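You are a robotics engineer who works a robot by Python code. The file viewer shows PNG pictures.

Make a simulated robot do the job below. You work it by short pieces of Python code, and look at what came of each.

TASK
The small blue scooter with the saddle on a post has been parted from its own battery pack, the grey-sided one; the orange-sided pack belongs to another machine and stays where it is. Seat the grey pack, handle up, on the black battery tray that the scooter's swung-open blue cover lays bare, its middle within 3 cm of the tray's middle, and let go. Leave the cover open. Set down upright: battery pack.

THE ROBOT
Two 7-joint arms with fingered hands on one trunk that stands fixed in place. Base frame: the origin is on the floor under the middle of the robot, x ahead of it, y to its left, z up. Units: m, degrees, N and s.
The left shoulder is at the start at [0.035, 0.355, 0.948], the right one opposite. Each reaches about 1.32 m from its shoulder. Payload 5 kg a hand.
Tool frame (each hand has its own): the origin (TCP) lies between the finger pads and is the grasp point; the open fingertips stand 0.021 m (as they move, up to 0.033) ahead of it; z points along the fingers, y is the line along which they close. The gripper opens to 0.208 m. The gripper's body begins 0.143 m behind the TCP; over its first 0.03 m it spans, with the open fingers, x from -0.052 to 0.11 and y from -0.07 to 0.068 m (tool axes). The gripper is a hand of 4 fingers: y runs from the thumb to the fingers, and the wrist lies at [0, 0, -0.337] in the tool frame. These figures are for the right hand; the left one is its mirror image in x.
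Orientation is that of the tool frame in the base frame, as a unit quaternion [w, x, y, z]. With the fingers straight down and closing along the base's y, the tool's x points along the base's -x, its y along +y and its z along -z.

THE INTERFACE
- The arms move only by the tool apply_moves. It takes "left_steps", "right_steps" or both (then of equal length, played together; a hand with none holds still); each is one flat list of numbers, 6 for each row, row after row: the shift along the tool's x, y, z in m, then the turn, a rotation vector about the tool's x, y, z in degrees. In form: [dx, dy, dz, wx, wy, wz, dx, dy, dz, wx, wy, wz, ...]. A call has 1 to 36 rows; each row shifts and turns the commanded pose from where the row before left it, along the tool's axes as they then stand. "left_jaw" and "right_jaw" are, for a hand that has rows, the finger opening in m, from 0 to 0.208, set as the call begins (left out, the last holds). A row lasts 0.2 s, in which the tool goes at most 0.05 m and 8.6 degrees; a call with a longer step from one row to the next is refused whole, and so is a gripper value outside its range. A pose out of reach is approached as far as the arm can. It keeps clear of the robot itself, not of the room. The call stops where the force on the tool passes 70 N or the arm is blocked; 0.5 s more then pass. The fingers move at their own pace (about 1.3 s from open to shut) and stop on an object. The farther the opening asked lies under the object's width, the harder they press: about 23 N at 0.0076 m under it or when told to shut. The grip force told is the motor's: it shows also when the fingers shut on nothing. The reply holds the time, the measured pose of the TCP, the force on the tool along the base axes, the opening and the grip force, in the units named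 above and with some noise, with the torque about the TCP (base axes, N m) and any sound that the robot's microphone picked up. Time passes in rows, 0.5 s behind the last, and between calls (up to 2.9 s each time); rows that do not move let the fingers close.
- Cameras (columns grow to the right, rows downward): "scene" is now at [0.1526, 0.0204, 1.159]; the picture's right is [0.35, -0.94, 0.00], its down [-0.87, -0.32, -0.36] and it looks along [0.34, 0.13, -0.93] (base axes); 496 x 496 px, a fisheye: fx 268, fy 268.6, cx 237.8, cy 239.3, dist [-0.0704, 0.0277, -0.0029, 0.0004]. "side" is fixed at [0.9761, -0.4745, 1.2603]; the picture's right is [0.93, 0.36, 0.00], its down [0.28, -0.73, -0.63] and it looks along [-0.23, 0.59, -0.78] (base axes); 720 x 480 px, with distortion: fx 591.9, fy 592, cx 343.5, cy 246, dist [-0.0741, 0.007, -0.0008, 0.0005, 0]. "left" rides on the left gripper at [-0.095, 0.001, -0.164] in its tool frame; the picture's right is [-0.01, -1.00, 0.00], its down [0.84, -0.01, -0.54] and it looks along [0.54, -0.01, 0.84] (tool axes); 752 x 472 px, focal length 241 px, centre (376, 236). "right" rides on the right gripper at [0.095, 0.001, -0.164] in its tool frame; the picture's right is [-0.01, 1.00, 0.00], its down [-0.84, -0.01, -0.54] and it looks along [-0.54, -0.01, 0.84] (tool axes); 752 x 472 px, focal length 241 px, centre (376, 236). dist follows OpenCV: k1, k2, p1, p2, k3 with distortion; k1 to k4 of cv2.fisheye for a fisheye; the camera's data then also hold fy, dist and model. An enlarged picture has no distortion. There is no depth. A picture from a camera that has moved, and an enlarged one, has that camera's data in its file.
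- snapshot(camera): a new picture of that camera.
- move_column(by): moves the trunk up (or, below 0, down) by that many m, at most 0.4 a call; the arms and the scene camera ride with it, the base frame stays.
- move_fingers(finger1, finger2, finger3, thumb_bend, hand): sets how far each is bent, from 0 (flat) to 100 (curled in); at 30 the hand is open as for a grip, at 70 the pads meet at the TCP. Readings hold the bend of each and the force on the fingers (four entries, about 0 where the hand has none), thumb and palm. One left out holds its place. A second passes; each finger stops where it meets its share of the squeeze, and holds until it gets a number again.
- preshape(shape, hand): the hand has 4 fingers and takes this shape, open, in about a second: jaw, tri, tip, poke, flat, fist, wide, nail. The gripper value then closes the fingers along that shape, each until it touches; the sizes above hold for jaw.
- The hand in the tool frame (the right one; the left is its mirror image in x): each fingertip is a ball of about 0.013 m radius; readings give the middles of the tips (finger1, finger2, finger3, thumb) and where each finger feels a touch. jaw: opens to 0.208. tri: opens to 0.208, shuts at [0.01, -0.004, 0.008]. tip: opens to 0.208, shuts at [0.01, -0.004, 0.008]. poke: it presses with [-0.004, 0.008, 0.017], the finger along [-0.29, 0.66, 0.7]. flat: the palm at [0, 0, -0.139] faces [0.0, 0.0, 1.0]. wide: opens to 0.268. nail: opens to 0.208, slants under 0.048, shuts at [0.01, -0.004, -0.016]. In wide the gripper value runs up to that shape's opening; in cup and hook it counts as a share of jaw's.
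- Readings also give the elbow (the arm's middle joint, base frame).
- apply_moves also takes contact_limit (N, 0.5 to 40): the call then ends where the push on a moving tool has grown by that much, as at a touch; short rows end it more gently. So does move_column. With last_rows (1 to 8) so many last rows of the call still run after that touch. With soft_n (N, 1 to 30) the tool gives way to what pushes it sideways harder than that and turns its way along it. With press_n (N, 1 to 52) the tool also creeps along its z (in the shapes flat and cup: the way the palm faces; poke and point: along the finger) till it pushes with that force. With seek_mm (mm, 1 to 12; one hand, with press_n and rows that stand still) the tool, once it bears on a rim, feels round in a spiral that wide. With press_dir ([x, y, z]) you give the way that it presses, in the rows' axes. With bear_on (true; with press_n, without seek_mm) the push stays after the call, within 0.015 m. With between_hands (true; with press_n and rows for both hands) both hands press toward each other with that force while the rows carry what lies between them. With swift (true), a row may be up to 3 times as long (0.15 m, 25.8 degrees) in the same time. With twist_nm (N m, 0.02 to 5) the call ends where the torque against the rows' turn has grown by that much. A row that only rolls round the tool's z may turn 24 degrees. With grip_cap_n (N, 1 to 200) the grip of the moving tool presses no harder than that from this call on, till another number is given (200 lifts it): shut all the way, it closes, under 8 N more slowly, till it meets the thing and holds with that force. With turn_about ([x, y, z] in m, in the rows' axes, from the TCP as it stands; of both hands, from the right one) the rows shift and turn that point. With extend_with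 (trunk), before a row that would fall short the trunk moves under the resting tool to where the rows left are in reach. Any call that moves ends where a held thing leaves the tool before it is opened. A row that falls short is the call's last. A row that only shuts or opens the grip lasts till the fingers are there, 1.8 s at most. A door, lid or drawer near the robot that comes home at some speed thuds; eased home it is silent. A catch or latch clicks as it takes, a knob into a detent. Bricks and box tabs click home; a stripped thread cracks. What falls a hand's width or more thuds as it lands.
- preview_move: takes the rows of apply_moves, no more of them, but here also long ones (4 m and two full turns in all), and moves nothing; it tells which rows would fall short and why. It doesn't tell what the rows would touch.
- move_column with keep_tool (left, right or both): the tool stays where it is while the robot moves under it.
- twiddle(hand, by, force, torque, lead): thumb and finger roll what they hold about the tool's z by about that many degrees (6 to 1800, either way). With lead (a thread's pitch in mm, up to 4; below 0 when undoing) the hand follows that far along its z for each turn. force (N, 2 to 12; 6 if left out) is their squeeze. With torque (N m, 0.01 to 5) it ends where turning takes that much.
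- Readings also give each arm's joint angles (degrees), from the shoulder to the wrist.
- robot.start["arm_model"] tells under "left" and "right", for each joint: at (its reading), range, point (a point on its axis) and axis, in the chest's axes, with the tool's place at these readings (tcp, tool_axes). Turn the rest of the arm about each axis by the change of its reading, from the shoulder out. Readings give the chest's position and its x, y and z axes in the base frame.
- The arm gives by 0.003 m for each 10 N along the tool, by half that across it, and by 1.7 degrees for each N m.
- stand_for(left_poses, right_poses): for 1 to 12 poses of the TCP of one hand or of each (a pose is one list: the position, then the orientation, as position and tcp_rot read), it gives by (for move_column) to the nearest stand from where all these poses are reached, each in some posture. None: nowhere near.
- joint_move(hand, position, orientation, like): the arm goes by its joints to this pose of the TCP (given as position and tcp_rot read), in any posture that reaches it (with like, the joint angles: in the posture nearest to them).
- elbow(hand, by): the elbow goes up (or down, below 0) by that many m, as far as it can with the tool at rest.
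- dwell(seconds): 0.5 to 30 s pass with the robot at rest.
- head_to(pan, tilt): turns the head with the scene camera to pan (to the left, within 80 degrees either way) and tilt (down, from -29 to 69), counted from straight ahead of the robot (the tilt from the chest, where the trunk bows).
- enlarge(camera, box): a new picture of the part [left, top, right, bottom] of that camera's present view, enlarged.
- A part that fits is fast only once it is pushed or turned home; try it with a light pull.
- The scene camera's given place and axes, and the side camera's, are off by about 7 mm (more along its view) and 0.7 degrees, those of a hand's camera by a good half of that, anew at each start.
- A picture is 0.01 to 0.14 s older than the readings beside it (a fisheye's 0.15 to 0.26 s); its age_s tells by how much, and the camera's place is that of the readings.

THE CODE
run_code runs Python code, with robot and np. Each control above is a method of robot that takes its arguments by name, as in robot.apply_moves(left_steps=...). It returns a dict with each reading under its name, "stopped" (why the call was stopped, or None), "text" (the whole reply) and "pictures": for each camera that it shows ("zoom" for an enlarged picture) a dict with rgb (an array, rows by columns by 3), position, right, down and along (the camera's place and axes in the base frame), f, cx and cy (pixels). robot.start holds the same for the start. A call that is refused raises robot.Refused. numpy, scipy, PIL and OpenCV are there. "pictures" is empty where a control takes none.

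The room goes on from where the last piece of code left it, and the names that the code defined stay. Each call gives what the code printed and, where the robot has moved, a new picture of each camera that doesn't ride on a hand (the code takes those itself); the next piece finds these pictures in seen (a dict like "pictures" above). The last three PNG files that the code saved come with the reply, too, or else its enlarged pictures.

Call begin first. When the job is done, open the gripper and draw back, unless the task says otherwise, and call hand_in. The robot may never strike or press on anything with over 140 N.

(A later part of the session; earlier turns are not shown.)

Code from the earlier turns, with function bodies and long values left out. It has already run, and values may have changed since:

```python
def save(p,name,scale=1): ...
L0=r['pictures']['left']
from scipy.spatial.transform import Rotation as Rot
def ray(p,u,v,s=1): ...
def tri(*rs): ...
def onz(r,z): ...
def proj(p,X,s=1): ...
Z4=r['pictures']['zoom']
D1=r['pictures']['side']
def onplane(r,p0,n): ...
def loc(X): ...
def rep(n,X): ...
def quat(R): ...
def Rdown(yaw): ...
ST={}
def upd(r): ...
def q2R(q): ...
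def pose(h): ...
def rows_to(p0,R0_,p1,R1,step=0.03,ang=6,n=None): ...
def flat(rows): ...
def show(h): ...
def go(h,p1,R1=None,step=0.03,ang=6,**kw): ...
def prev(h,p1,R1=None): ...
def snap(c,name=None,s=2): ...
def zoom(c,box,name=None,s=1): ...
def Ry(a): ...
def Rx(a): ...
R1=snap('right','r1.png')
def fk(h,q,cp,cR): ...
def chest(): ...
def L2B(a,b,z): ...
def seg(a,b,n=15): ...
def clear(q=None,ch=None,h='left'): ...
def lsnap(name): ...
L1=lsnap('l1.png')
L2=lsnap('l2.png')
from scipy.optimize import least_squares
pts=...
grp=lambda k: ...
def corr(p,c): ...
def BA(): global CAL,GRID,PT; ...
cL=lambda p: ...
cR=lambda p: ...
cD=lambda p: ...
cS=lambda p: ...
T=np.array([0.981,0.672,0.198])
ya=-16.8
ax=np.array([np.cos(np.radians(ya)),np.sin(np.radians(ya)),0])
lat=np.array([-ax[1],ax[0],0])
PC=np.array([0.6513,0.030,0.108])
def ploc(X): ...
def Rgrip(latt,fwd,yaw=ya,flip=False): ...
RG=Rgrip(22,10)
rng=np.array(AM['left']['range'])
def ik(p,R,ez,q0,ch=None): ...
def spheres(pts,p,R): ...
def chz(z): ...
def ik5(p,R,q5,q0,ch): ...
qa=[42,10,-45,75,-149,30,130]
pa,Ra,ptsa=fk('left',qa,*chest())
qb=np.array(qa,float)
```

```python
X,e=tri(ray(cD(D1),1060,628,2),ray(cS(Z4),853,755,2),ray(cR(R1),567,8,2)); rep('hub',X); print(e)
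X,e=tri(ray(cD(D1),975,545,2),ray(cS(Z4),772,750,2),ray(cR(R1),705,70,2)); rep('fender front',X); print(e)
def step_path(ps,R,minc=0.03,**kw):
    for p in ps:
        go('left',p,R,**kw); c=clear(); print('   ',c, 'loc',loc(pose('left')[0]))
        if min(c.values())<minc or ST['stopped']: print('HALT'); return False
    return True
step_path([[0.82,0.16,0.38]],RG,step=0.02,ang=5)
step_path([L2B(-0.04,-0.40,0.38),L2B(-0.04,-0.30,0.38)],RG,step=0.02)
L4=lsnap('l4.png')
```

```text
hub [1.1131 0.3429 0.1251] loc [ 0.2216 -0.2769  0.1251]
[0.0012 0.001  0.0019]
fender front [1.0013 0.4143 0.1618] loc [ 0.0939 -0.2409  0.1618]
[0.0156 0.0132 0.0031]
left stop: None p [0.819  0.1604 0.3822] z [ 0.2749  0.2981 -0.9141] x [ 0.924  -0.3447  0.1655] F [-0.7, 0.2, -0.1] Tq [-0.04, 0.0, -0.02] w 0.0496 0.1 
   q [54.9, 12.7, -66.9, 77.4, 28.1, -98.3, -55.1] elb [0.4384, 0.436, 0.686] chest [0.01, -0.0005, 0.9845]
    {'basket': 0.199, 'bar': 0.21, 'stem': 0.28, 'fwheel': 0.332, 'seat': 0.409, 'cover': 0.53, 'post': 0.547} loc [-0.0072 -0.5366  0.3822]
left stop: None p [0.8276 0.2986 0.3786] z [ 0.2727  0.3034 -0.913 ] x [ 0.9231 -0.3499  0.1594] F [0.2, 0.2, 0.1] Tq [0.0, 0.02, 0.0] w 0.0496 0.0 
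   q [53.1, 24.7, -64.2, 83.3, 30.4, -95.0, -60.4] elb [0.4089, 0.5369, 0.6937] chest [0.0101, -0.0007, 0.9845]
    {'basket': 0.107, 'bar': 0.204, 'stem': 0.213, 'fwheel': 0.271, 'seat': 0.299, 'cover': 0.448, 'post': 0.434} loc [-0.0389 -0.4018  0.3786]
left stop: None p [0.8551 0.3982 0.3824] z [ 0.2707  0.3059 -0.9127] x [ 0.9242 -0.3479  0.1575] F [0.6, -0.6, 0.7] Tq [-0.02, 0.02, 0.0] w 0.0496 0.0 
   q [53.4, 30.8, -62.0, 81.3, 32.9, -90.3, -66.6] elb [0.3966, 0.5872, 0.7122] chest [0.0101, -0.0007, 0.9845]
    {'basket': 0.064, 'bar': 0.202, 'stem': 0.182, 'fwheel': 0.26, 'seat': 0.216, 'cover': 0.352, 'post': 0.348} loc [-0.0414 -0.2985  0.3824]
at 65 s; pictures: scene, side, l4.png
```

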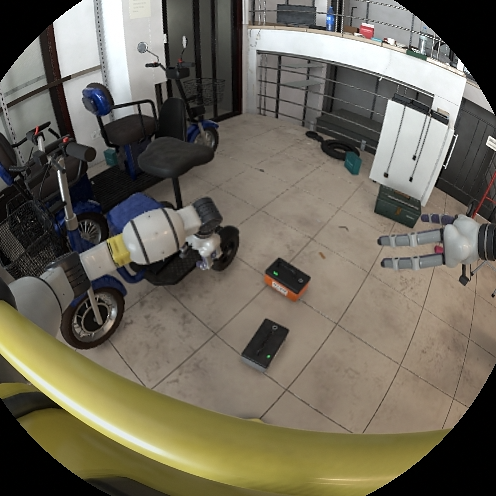

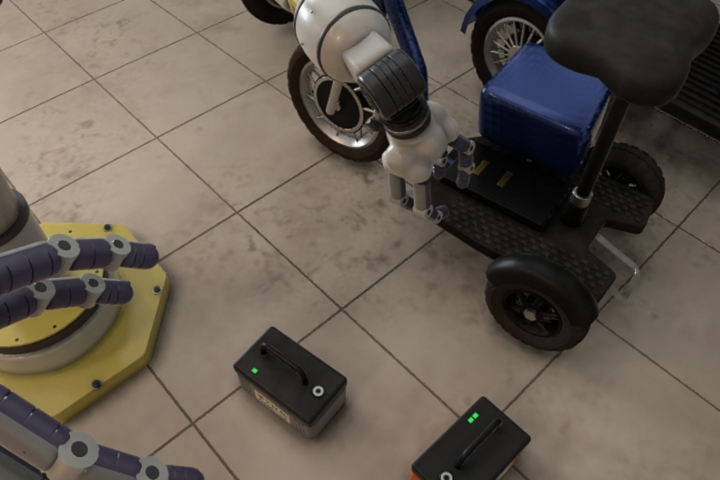

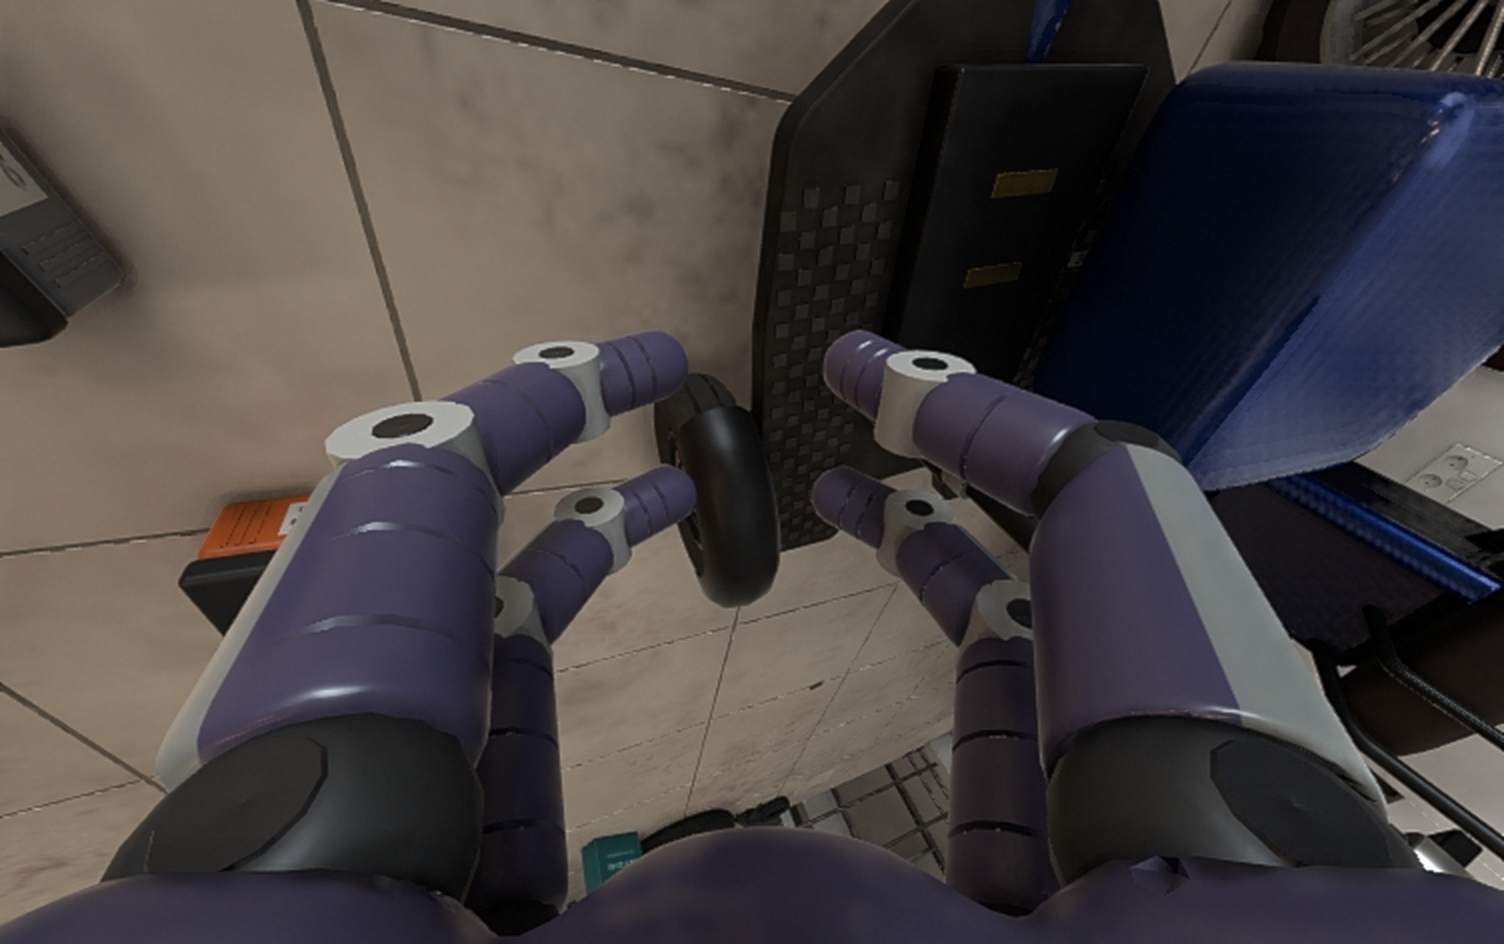

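```python
upd(robot.elbow(hand='left',by=-0.11)); show('left'); print(clear())
step_path([L2B(-0.04,-0.20,0.38),L2B(-0.04,-0.12,0.38)],RG,step=0.02,minc=0.05)
L5=lsnap('l5.png')
```

```text
left stop: None p [0.8535 0.3973 0.3828] z [ 0.2686  0.3045 -0.9138] x [ 0.9246 -0.3476  0.156 ] F [-0.6, -0.4, 0.2] Tq [0.05, 0.01, -0.02] w 0.0496 0.1 
   q [37.5, 16.7, -29.9, 81.4, 7.2, -97.8, -87.1] elb [0.3406, 0.4813, 0.5994] chest [0.0102, -0.0007, 0.9848]
{'basket': 0.178, 'bar': 0.27, 'stem': 0.256, 'fwheel': 0.266, 'seat': 0.216, 'cover': 0.352, 'post': 0.348}
left stop: None p [0.8841 0.4943 0.3776] z [ 0.2686  0.3045 -0.9138] x [ 0.9246 -0.3476  0.156 ] F [-0.9, 0.4, 1.2] Tq [0.02, 0.09, 0.04] w 0.0496 0.1 
   q [39.5, 21.4, -27.3, 75.4, 11.1, -91.9, -92.3] elb [0.346, 0.5288, 0.6201] chest [0.01, -0.0007, 0.9848]
    {'basket': 0.137, 'bar': 0.25, 'stem': 0.187, 'fwheel': 0.241, 'seat': 0.141, 'cover': 0.256, 'post': 0.267} loc [-0.0414 -0.1981  0.3776]
left stop: None p [0.9092 0.5668 0.3814] z [ 0.277   0.2996 -0.913 ] x [ 0.9236 -0.3451  0.167 ] F [-1.1, -0.2, 0.0] Tq [-0.01, -0.08, -0.03] w 0.0496 0.0 
   q [41.6, 24.0, -24.6, 69.5, 13.3, -87.2, -97.4] elb [0.3529, 0.5447, 0.6405] chest [0.0105, 0.0005, 0.9856]
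    {'basket': 0.097, 'bar': 0.239, 'stem': 0.137, 'fwheel': 0.215, 'seat': 0.095, 'cover': 0.187, 'post': 0.211} loc [-0.0383 -0.1215  0.3814]
at 70 s; pictures: scene, side, l5.png
```

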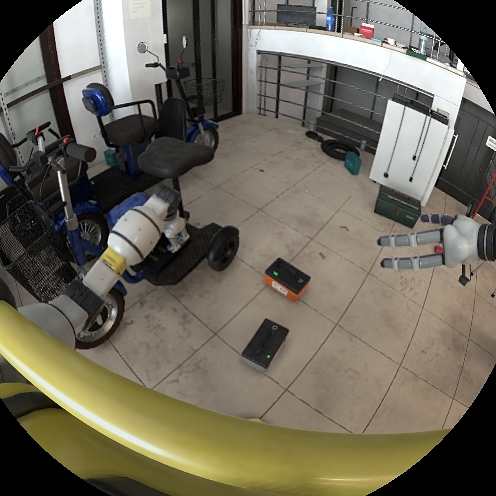

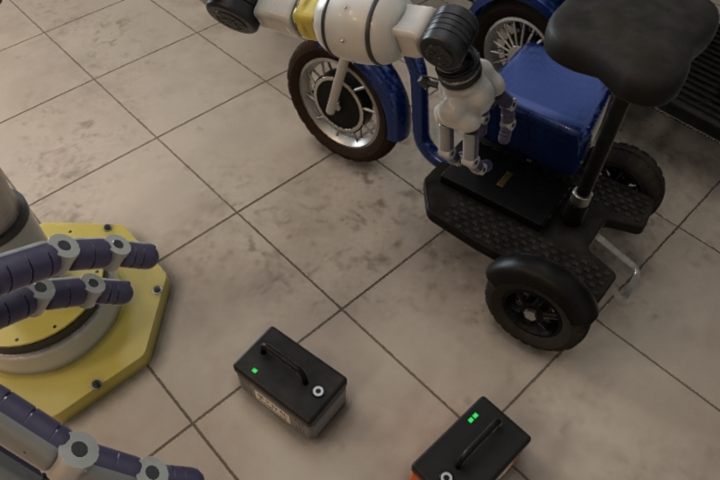

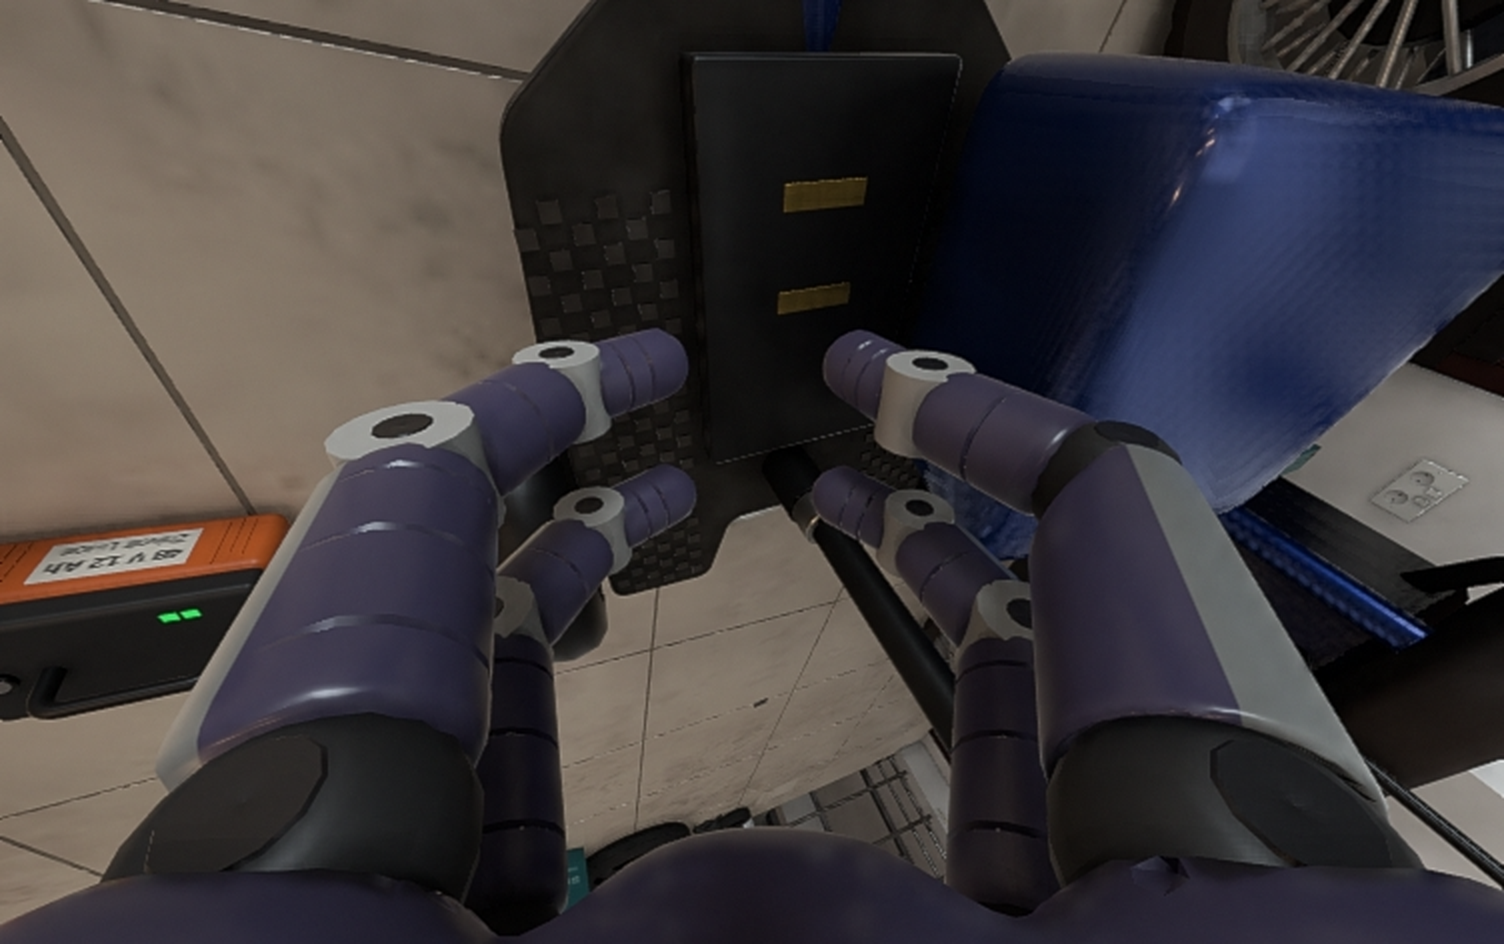

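```python
pts['t0']+= [('L4',(948,66),2),('L5',(692,54),2)]
pts['t3']+= [('L4',(1148,66),2),('L5',(962,55),2)]
pts['t1']+= [('L5',(714,463),2)]
pts['c0']+= [('L4',(1024,183),2),('L5',(825,194),2)]
pts['c1']+= [('L4',(992,275),2),('L5',(814,298),2)]
BA()
cs=np.array([PT['t%d'%i] for i in range(4)]); print(cs.mean(0)); d=cs[1]+cs[2]-cs[0]-cs[3]; print(np.degrees(np.arctan2(d[1],d[0])),np.linalg.norm(d)/2)
X,e=tri(ray(cL(L4),1455,102,2),ray(cL(L5),1225,105,2),ray(cS(Z4),520,580,2)); rep('corner',X); print(e)
for uv in [(985,92),(1010,85),(1100,97),(1200,108),(1225,105)]:
    print(loc(onplane(ray(cL(L5),*uv,2),T-0.13*ax,ax)))
print('rear silhouette')
for uv in [(1040,380),(1190,488),(1240,488),(1340,465)]:
    print(loc(onplane(ray(cL(L4),*uv,2),T+0.125*ax,ax)))
upd(robot.elbow(hand='left',by=-0.04)); show('left'); print(clear())
step_path([L2B(-0.035,-0.06,0.38)],RG,step=0.015,minc=0.05,left_jaw=0.03,contact_limit=5)
L6=lsnap('l6.png')
zoom('side',[400,0,700,260],'zc.png',2)
```

```text
rms 0.4398111113414547 3.0628253736301363
{'L': array([ 0.0004,  0.0006, -0.0001, -0.0029, -0.0032,  0.0039]), 'R': array([ 0.0012,  0.0006,  0.0012, -0.0093,  0.0065, -0.0029]), 'D': array([-0.0042,  0.0018, -0.0027,  0.0002,  0.0013,  0.0099]), 'S': array([-0.0022,  0.0006, -0.0058, -0.0053, -0.0086, -0.0024])}
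[ 0.6769  0.2829 -0.4749  0.45  ]
{'lock': array([0.7288, 0.0062, 0.1138]), 'led': array([0.5818, 0.0043, 0.1102]), 'olock': array([ 1.0261, -0.0763,  0.1152]), 'oled': array([1.047 , 0.0621, 0.1098]), 't0': array([0.8175, 0.6353, 0.1933]), 't1': array([1.0892, 0.5524, 0.1958]), 't2': array([1.141 , 0.7183, 0.1942]), 't3': array([0.869 , 0.8005, 0.1962]), 'c0': array([0.9095, 0.6969, 0.1984]), 'c1': array([0.9773, 0.6765, 0.1977])}
[0.9792 0.6766 0.1949]
-16.88926158826904 0.2840845887526099
corner [0.8706 0.7883 0.3678] loc [-0.1393  0.0795  0.3678]
[0.0028 0.0018 0.0022]
[-0.13    0.0916  0.2232]
[-0.13    0.141   0.1914]
[-0.13    0.1421  0.2616]
[-0.13    0.1524  0.3128]
[-0.13    0.18    0.3078]
rear silhouette
[0.125  0.122  0.2054]
[0.125  0.1063 0.3849]
[0.125  0.1465 0.401 ]
[0.125  0.2636 0.4156]
left stop: None p [0.9088 0.5671 0.3809] z [ 0.2808  0.2988 -0.9121] x [ 0.9227 -0.3456  0.1708] F [0.3, -0.3, 1.0] Tq [0.0, 0.03, 0.02] w 0.0496 0.0 
   q [38.2, 12.8, -5.7, 69.9, -3.4, -88.3, -109.8] elb [0.3529, 0.4642, 0.6045] chest [0.0099, -0.0001, 0.9845]
{'basket': 0.148, 'bar': 0.257, 'stem': 0.186, 'fwheel': 0.238, 'seat': 0.097, 'cover': 0.188, 'post': 0.213}
left stop: None p [0.9326 0.6258 0.3811] z [ 0.2726  0.3056 -0.9123] x [ 0.9238 -0.3482  0.1594] F [-0.4, -0.4, 0.0] Tq [0.01, -0.02, 0.0] w 0.0275 0.0 
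   q [42.3, 15.5, -5.2, 62.0, -1.6, -84.3, -112.4] elb [0.3724, 0.4909, 0.6298] chest [0.01, 0.0, 0.9845]
    {'basket': 0.118, 'bar': 0.247, 'stem': 0.147, 'fwheel': 0.222, 'seat': 0.068, 'cover': 0.138, 'post': 0.174} loc [-0.033  -0.0582  0.3811]
at 74 s; pictures: scene, side, l6.png, zc.png
```

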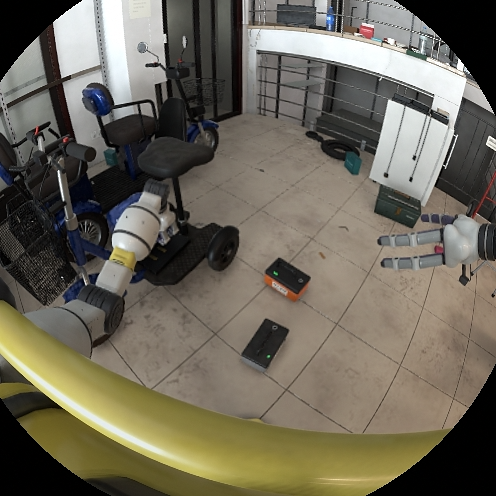

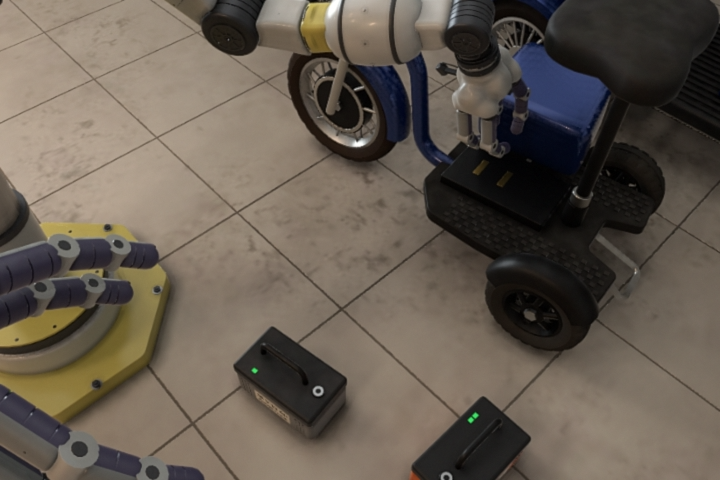

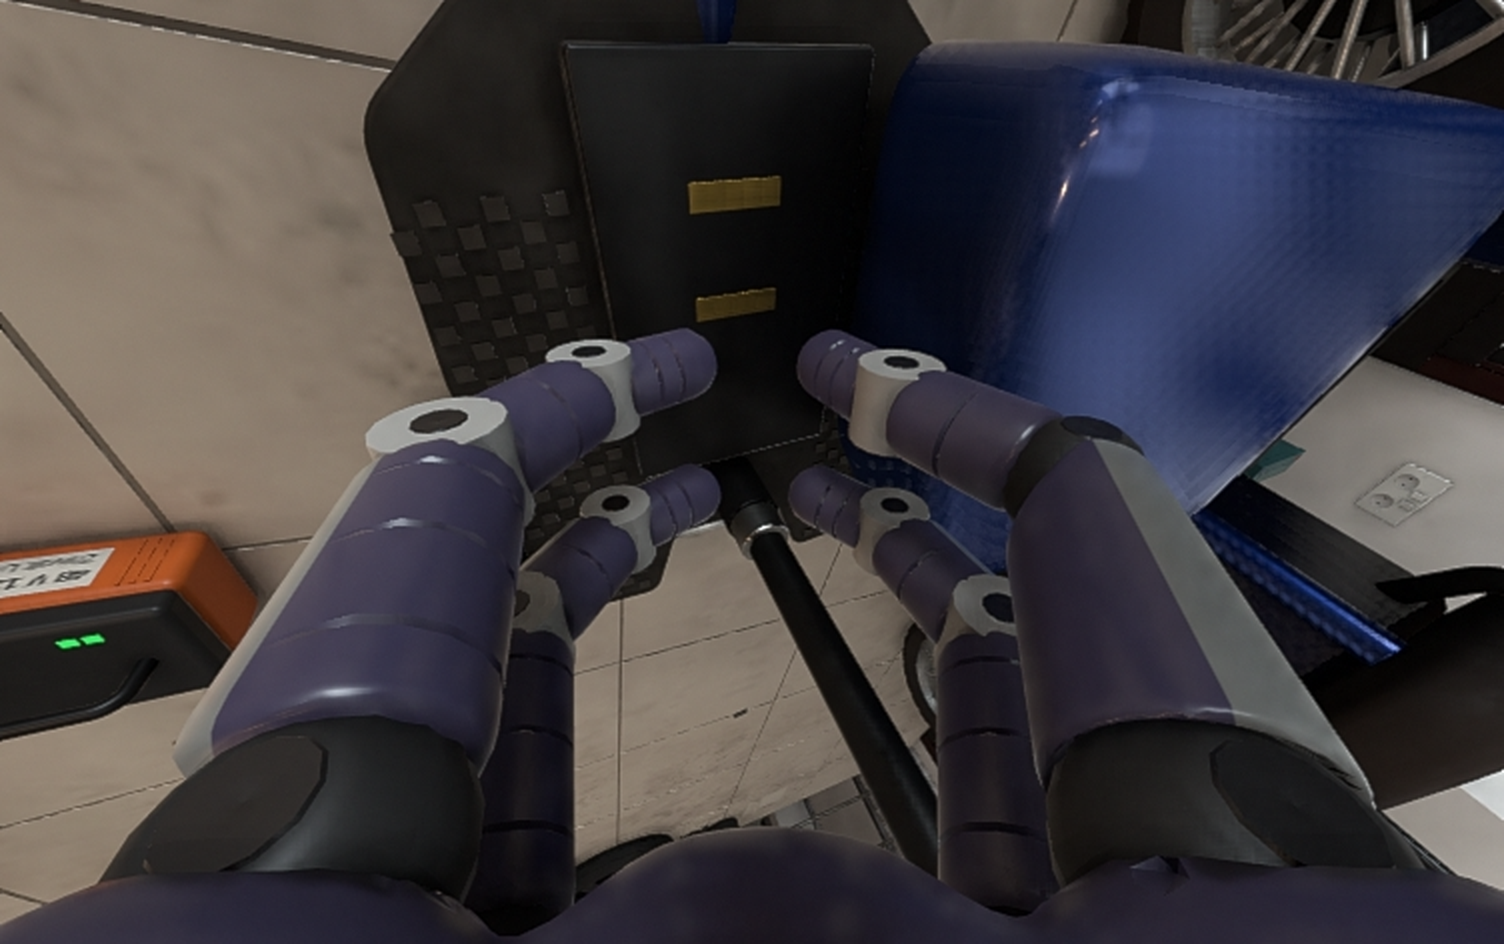

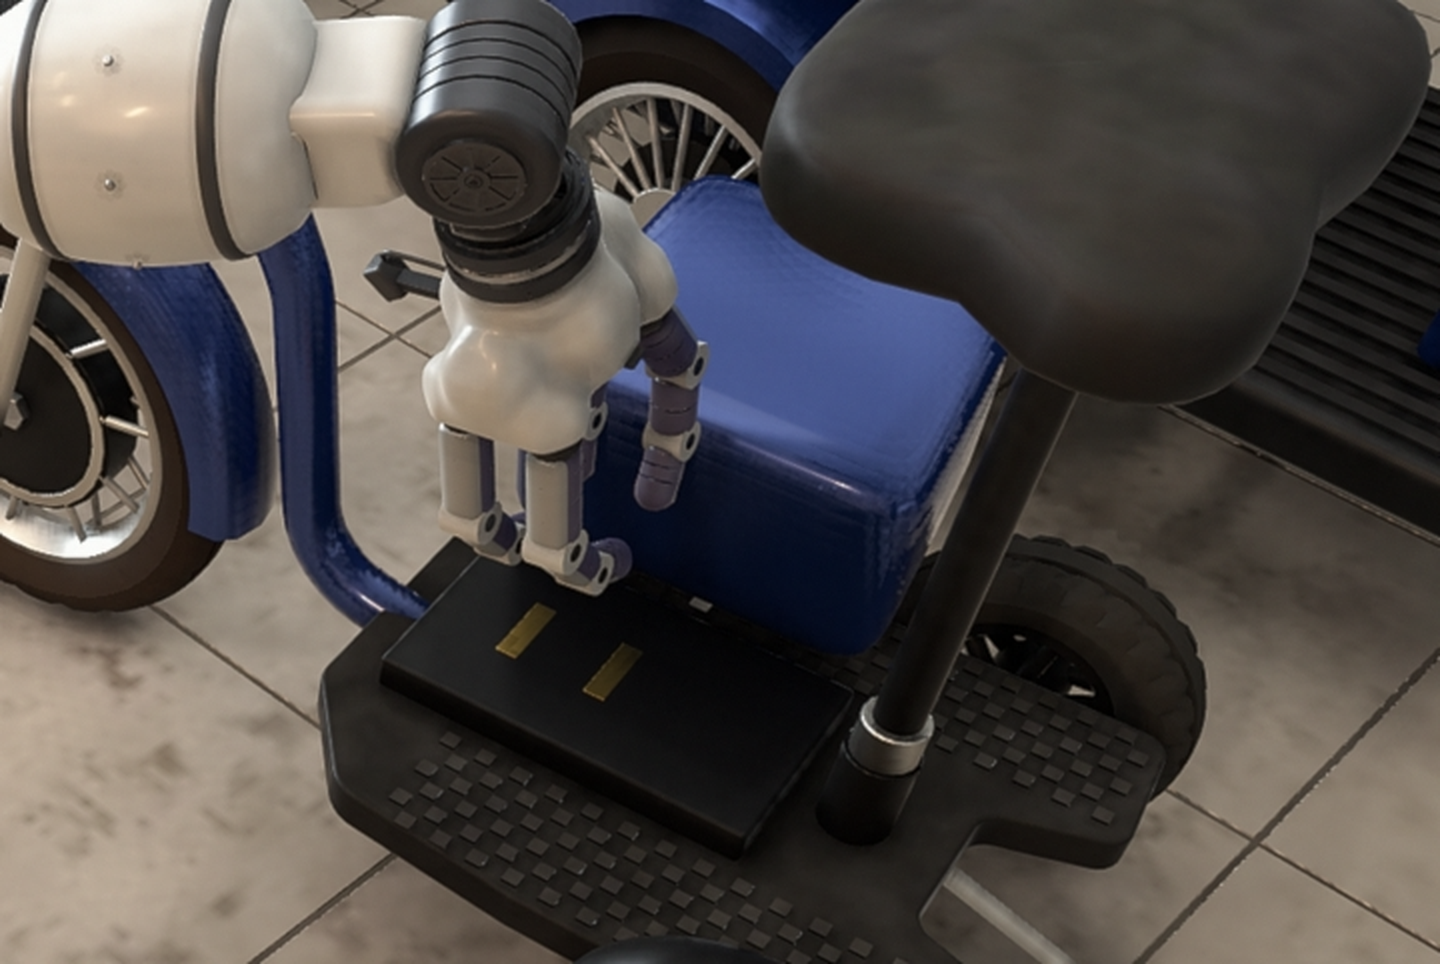

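```python
T=np.array([0.9795,0.676,0.196])
ok=step_path([L2B(-0.04,-0.20,0.38),L2B(-0.04,-0.40,0.38),[0.72,0.10,0.33]],RG,step=0.025)
B=PC-0.0125*ax; B[2]=0.153
if ok:
    step_path([B-0.07*RG[:,2]],RG,step=0.02,left_jaw=0.04)
L7=lsnap('l7.png')
Zd=zoom('side',[200,270,380,450],'zd.png',2)
```

```text
left stop: None p [0.8809 0.4958 0.3794] z [ 0.2744  0.3073 -0.9112] x [ 0.924  -0.3468  0.1613] F [0.9, -0.1, -0.3] Tq [0.0, 0.03, -0.03] w 0.0275 0.1 
   q [34.7, 9.4, -8.4, 76.7, -6.5, -92.7, -106.1] elb [0.3317, 0.4337, 0.5759] chest [0.0101, 0.0001, 0.9855]
    {'basket': 0.194, 'bar': 0.269, 'stem': 0.238, 'fwheel': 0.273, 'seat': 0.143, 'cover': 0.257, 'post': 0.27} loc [-0.0423 -0.201   0.3794]
left stop: None p [0.8247 0.3031 0.3802] z [ 0.2723  0.3059 -0.9123] x [ 0.9244 -0.3464  0.1598] F [0.4, -0.1, -0.1] Tq [-0.02, 0.01, 0.03] w 0.0275 0.1 
   q [30.5, -1.0, -16.8, 84.0, -14.8, -100.2, -96.9] elb [0.3035, 0.3382, 0.5538] chest [0.01, 0.0001, 0.9852]
    {'basket': 0.33, 'bar': 0.331, 'stem': 0.392, 'fwheel': 0.388, 'seat': 0.299, 'cover': 0.446, 'post': 0.435} loc [-0.0404 -0.4017  0.3802]
left stop: None p [0.7209 0.1028 0.3325] z [ 0.2706  0.302  -0.9141] x [ 0.9235 -0.3495  0.1579] F [0.1, 0.5, 0.2] Tq [-0.03, 0.02, -0.04] w 0.0276 0.1 
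   q [22.6, -12.2, -28.0, 84.7, -24.7, -101.8, -85.0] elb [0.2323, 0.235, 0.5341] chest [0.0115, 0.0001, 0.9852]
    {'basket': 0.388, 'bar': 0.371, 'stem': 0.553, 'fwheel': 0.503, 'seat': 0.522, 'cover': 0.655, 'post': 0.653} loc [-0.0819 -0.6235  0.3325]
left stop: None p [0.6213 0.0071 0.2198] z [ 0.2709  0.2987 -0.9151] x [ 0.925  -0.3438  0.1616] F [-0.2, -0.7, 0.8] Tq [-0.05, 0.02, 0.03] w 0.0372 0.1 
   q [15.0, -14.2, -37.7, 77.5, -27.1, -94.4, -71.4] elb [0.1661, 0.2065, 0.5132] chest [0.0114, 0.0001, 0.9856]
    {'basket': 0.402, 'bar': 0.387, 'stem': 0.589, 'fwheel': 0.543, 'seat': 0.685, 'cover': 0.77, 'post': 0.789} loc [-0.1496 -0.7439  0.2198]
at 83 s; pictures: scene, side, l7.png, zd.png
```

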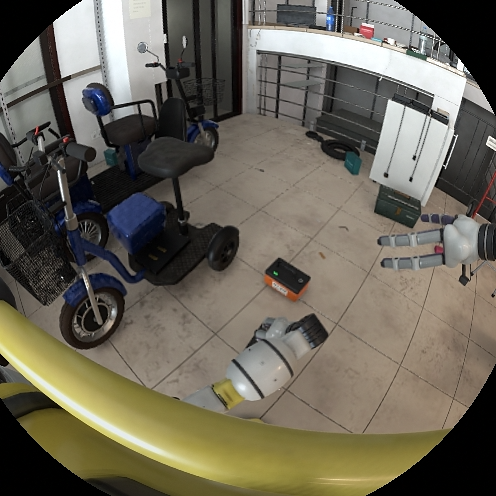

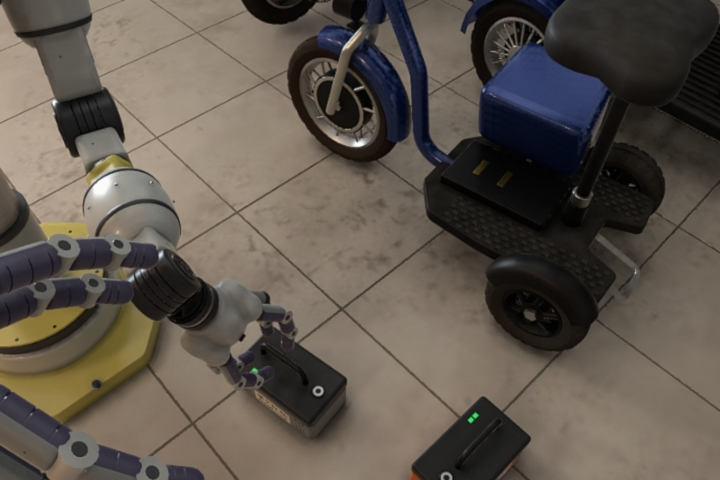

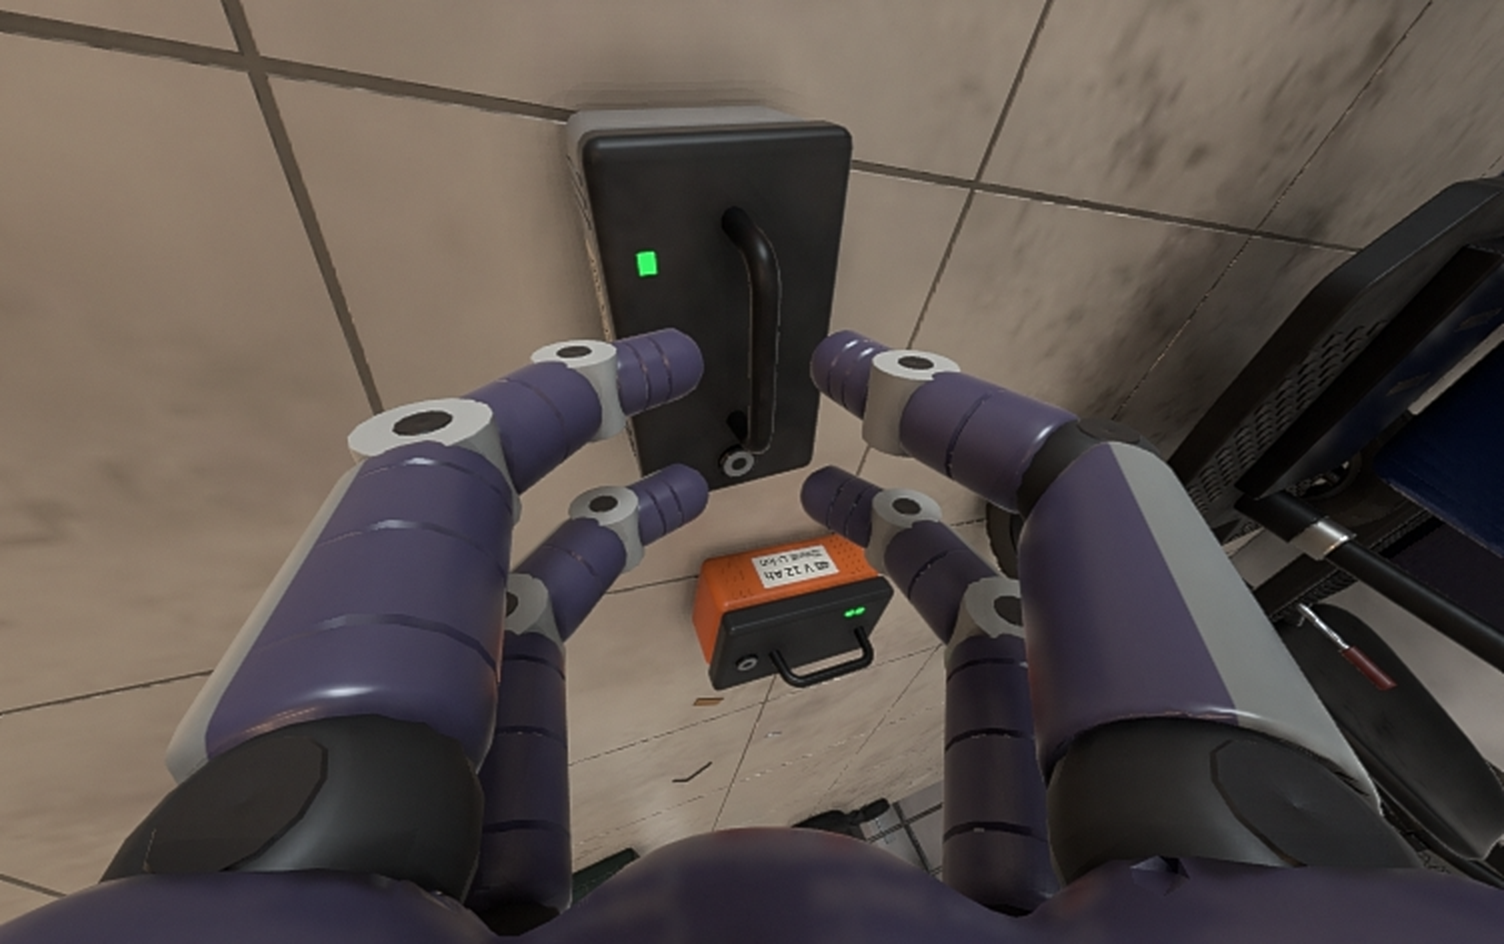

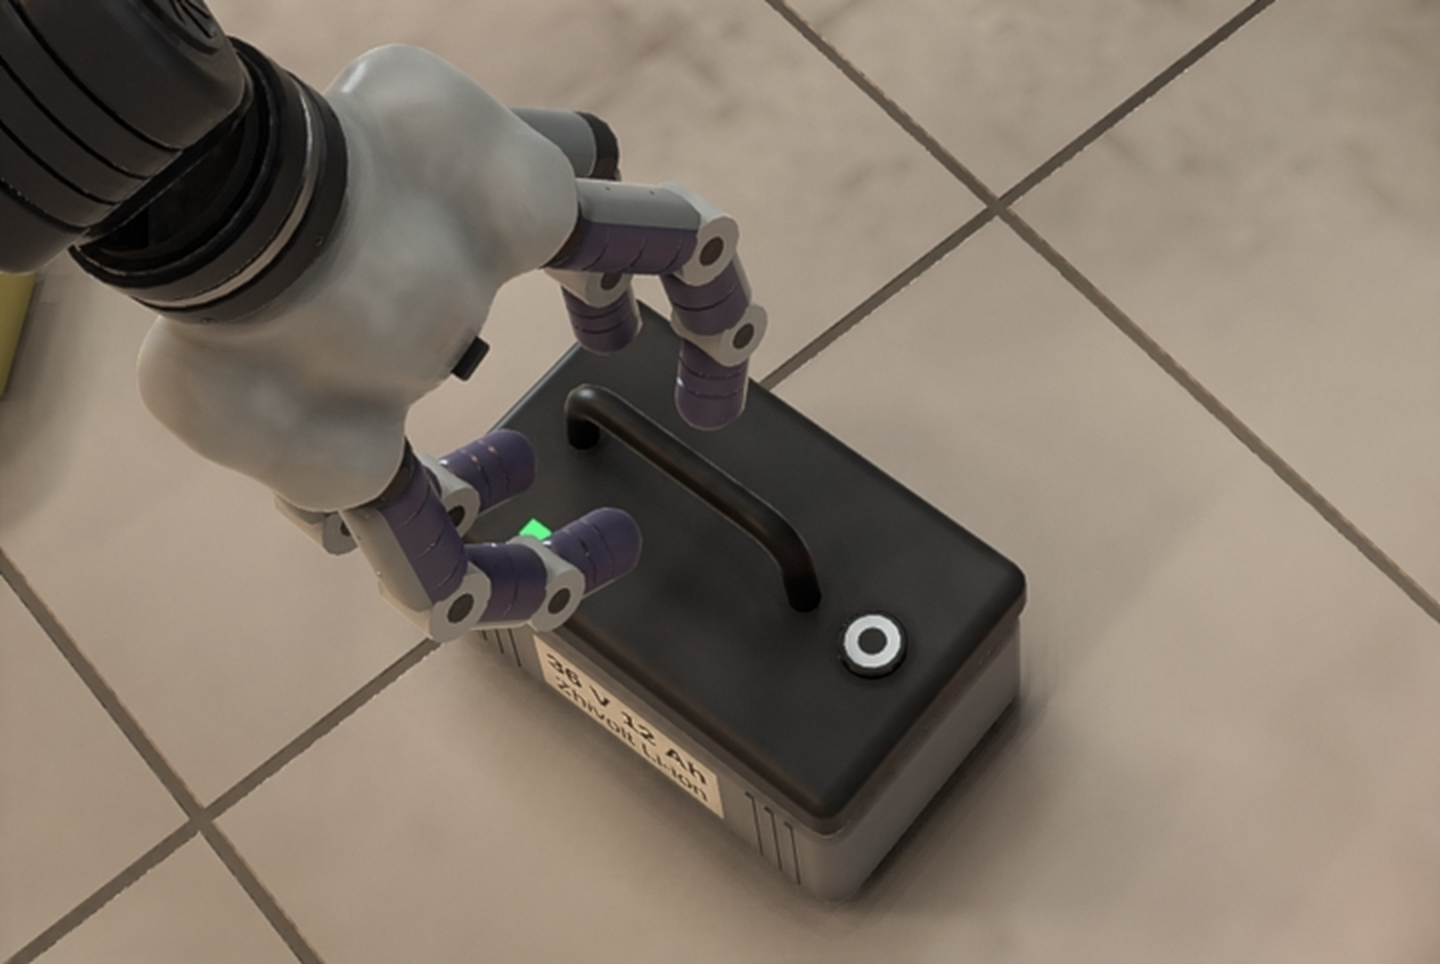

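```python
obs=[(cL(L7),(765,290),2),(cL(L7),(764,360),2),(cL(L7),(761,420),2),(cL(L2),(752,310),2),(cL(L2),(751,430),2),(cL(L1),(790,138),2),(cL(L1),(880,196),2),(cD(Zd),(640,432),2),(cD(Zd),(750,513),2),(cL(L0),(1355,311),2)]
def fb(x):
    d=np.array([np.cos(x[2]),np.sin(x[2]),0]); P=PC+x[0]*lat; P=np.array([P[0],P[1],x[1]]); o=[]
    for p,uv,s in obs:
        c,r=ray(p,*uv,s); n=np.cross(r,d); n/=np.linalg.norm(n); o.append((P-c)@n)
    return np.array(o)
s=least_squares(fb,[0,0.153,np.radians(ya)]); print(s.x[:2],np.degrees(s.x[2]),s.fun)
print('lock',tri(ray(cL(L7),737,463,2),ray(cL(L1),944,243,2),ray(cD(Zd),872,642,2)),'led',tri(ray(cL(L7),646.5,263.5,2),ray(cL(L1),743.5,204,2),ray(cL(L2),689.5,305,2)))
print('posts',ploc(tri(ray(cL(L7),735,220,2),ray(cD(Zd),583,435,2))[0]),ploc(tri(ray(cL(L7),737,420,2),ray(cD(Zd),804,597,2))[0]))
p,R=pose('left')
for t,uv in zip(ST['left_fingertips'],[(670,360),(680,492),(828,492),(843,362)]):
    print(proj(cL(L7),L7['pose'][0]+L7['pose'][1]@np.array(t),2),uv, proj(cD(Zd),p+R@np.array(t),2))
upd(robot.elbow(hand='left',by=0.04)); show('left')
```

```text
[0.     0.1514] -17.091395283130137 [-0.0009 -0.0004 -0.0009  0.0002  0.0002  0.0002  0.0003  0.001   0.0005
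 -0.0005]
lock (array([0.7288, 0.0052, 0.1143]), array([0.0015, 0.0005, 0.001 ])) led (array([0.5823, 0.0035, 0.1085]), array([0.0006, 0.0002, 0.0005]))
posts [-0.0735  0.0003  0.1101] [ 0.0465 -0.001   0.1114]
[672.3714 369.3465] (670, 360) [507.424  465.9445]
[683.7963 495.8932] (680, 492) [610.9583 543.632 ]
[831.6305 498.5776] (828, 492) [711.3529 397.1139]
[846.2139 370.2119] (843, 362) [607.5144 324.1902]
left stop: None p [0.619  0.0074 0.2185] z [ 0.2812  0.3003 -0.9114] x [ 0.9221 -0.3475  0.17  ] F [-0.5, 0.1, -0.3] Tq [0.0, -0.01, -0.03] w 0.0373 0.0 
   q [33.5, 0.3, -67.5, 77.7, 5.8, -98.9, -46.3] elb [0.3057, 0.3259, 0.5551] chest [0.0103, 0.0003, 0.9847]
at 85 s; pictures: scene, side
```

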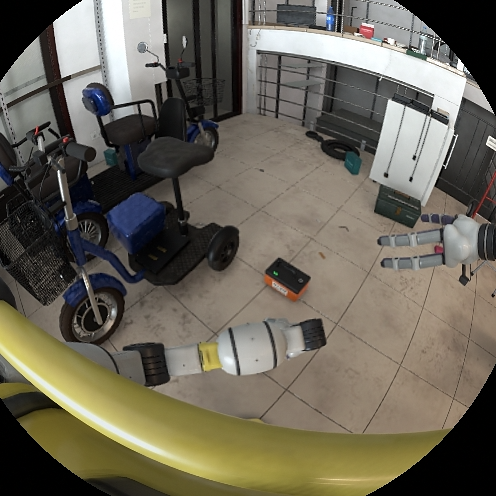

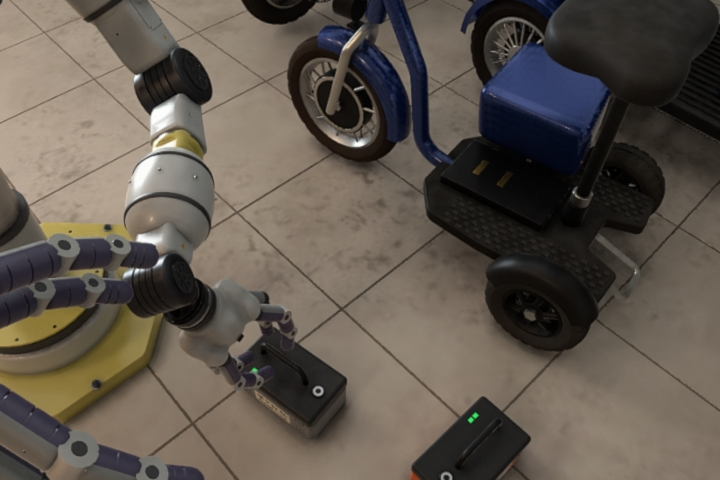

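```python
B=PC-0.0125*ax; B[2]=0.152
RG=Rgrip(22,10,yaw=-17.0)
go('left',B-0.03*RG[:,2],RG,step=0.01,left_jaw=0.034,contact_limit=4)
go('left',B+0.006*RG[:,2],RG,step=0.005,contact_limit=4)
L8=lsnap('l8.png'); show('left'); print(ST['left_finger forces'], pose('left')[1].T@(B-pose('left')[0]))
Ze=zoom('side',[200,270,380,450],'ze.png',2)
```

```text
left stop: None p [0.6317 0.0269 0.1808] z [ 0.2633  0.2919 -0.9195] x [ 0.9248 -0.3478  0.1543] F [1.1, -0.4, 0.0] Tq [-0.02, -0.05, -0.01] w 0.0328 0.1 
   q [33.2, 1.0, -66.8, 73.6, 6.8, -94.2, -47.5] elb [0.3054, 0.3274, 0.5515] chest [0.0105, 0.0003, 0.9846]
left stop: None p [0.6398 0.0352 0.1461] z [ 0.2737  0.3027 -0.9129] x [ 0.9211 -0.3557  0.1583] F [0.5, -0.8, 2.0] Tq [-0.03, 0.1, 0.02] w 0.0331 0.1 
   q [33.1, 0.2, -67.7, 68.4, 5.7, -90.0, -47.5] elb [0.3032, 0.3244, 0.5539] chest [0.0104, 0.0003, 0.9847]
left stop: None p [0.6394 0.0348 0.146 ] z [ 0.2737  0.3027 -0.9129] x [ 0.9211 -0.3557  0.1583] F [0.8, -0.3, 2.1] Tq [-0.03, 0.09, 0.02] w 0.0338 0.0 
   q [33.1, 0.2, -67.7, 68.3, 5.6, -89.9, -47.5] elb [0.3032, 0.3244, 0.5539] chest [0.0104, 0.0003, 0.9846]
[2.7, 0.0, 0.0, 0.0, 0.0, 0.1] [ 0.0013 -0.0012 -0.0059]
at 90 s; pictures: scene, side, l8.png, ze.png
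```

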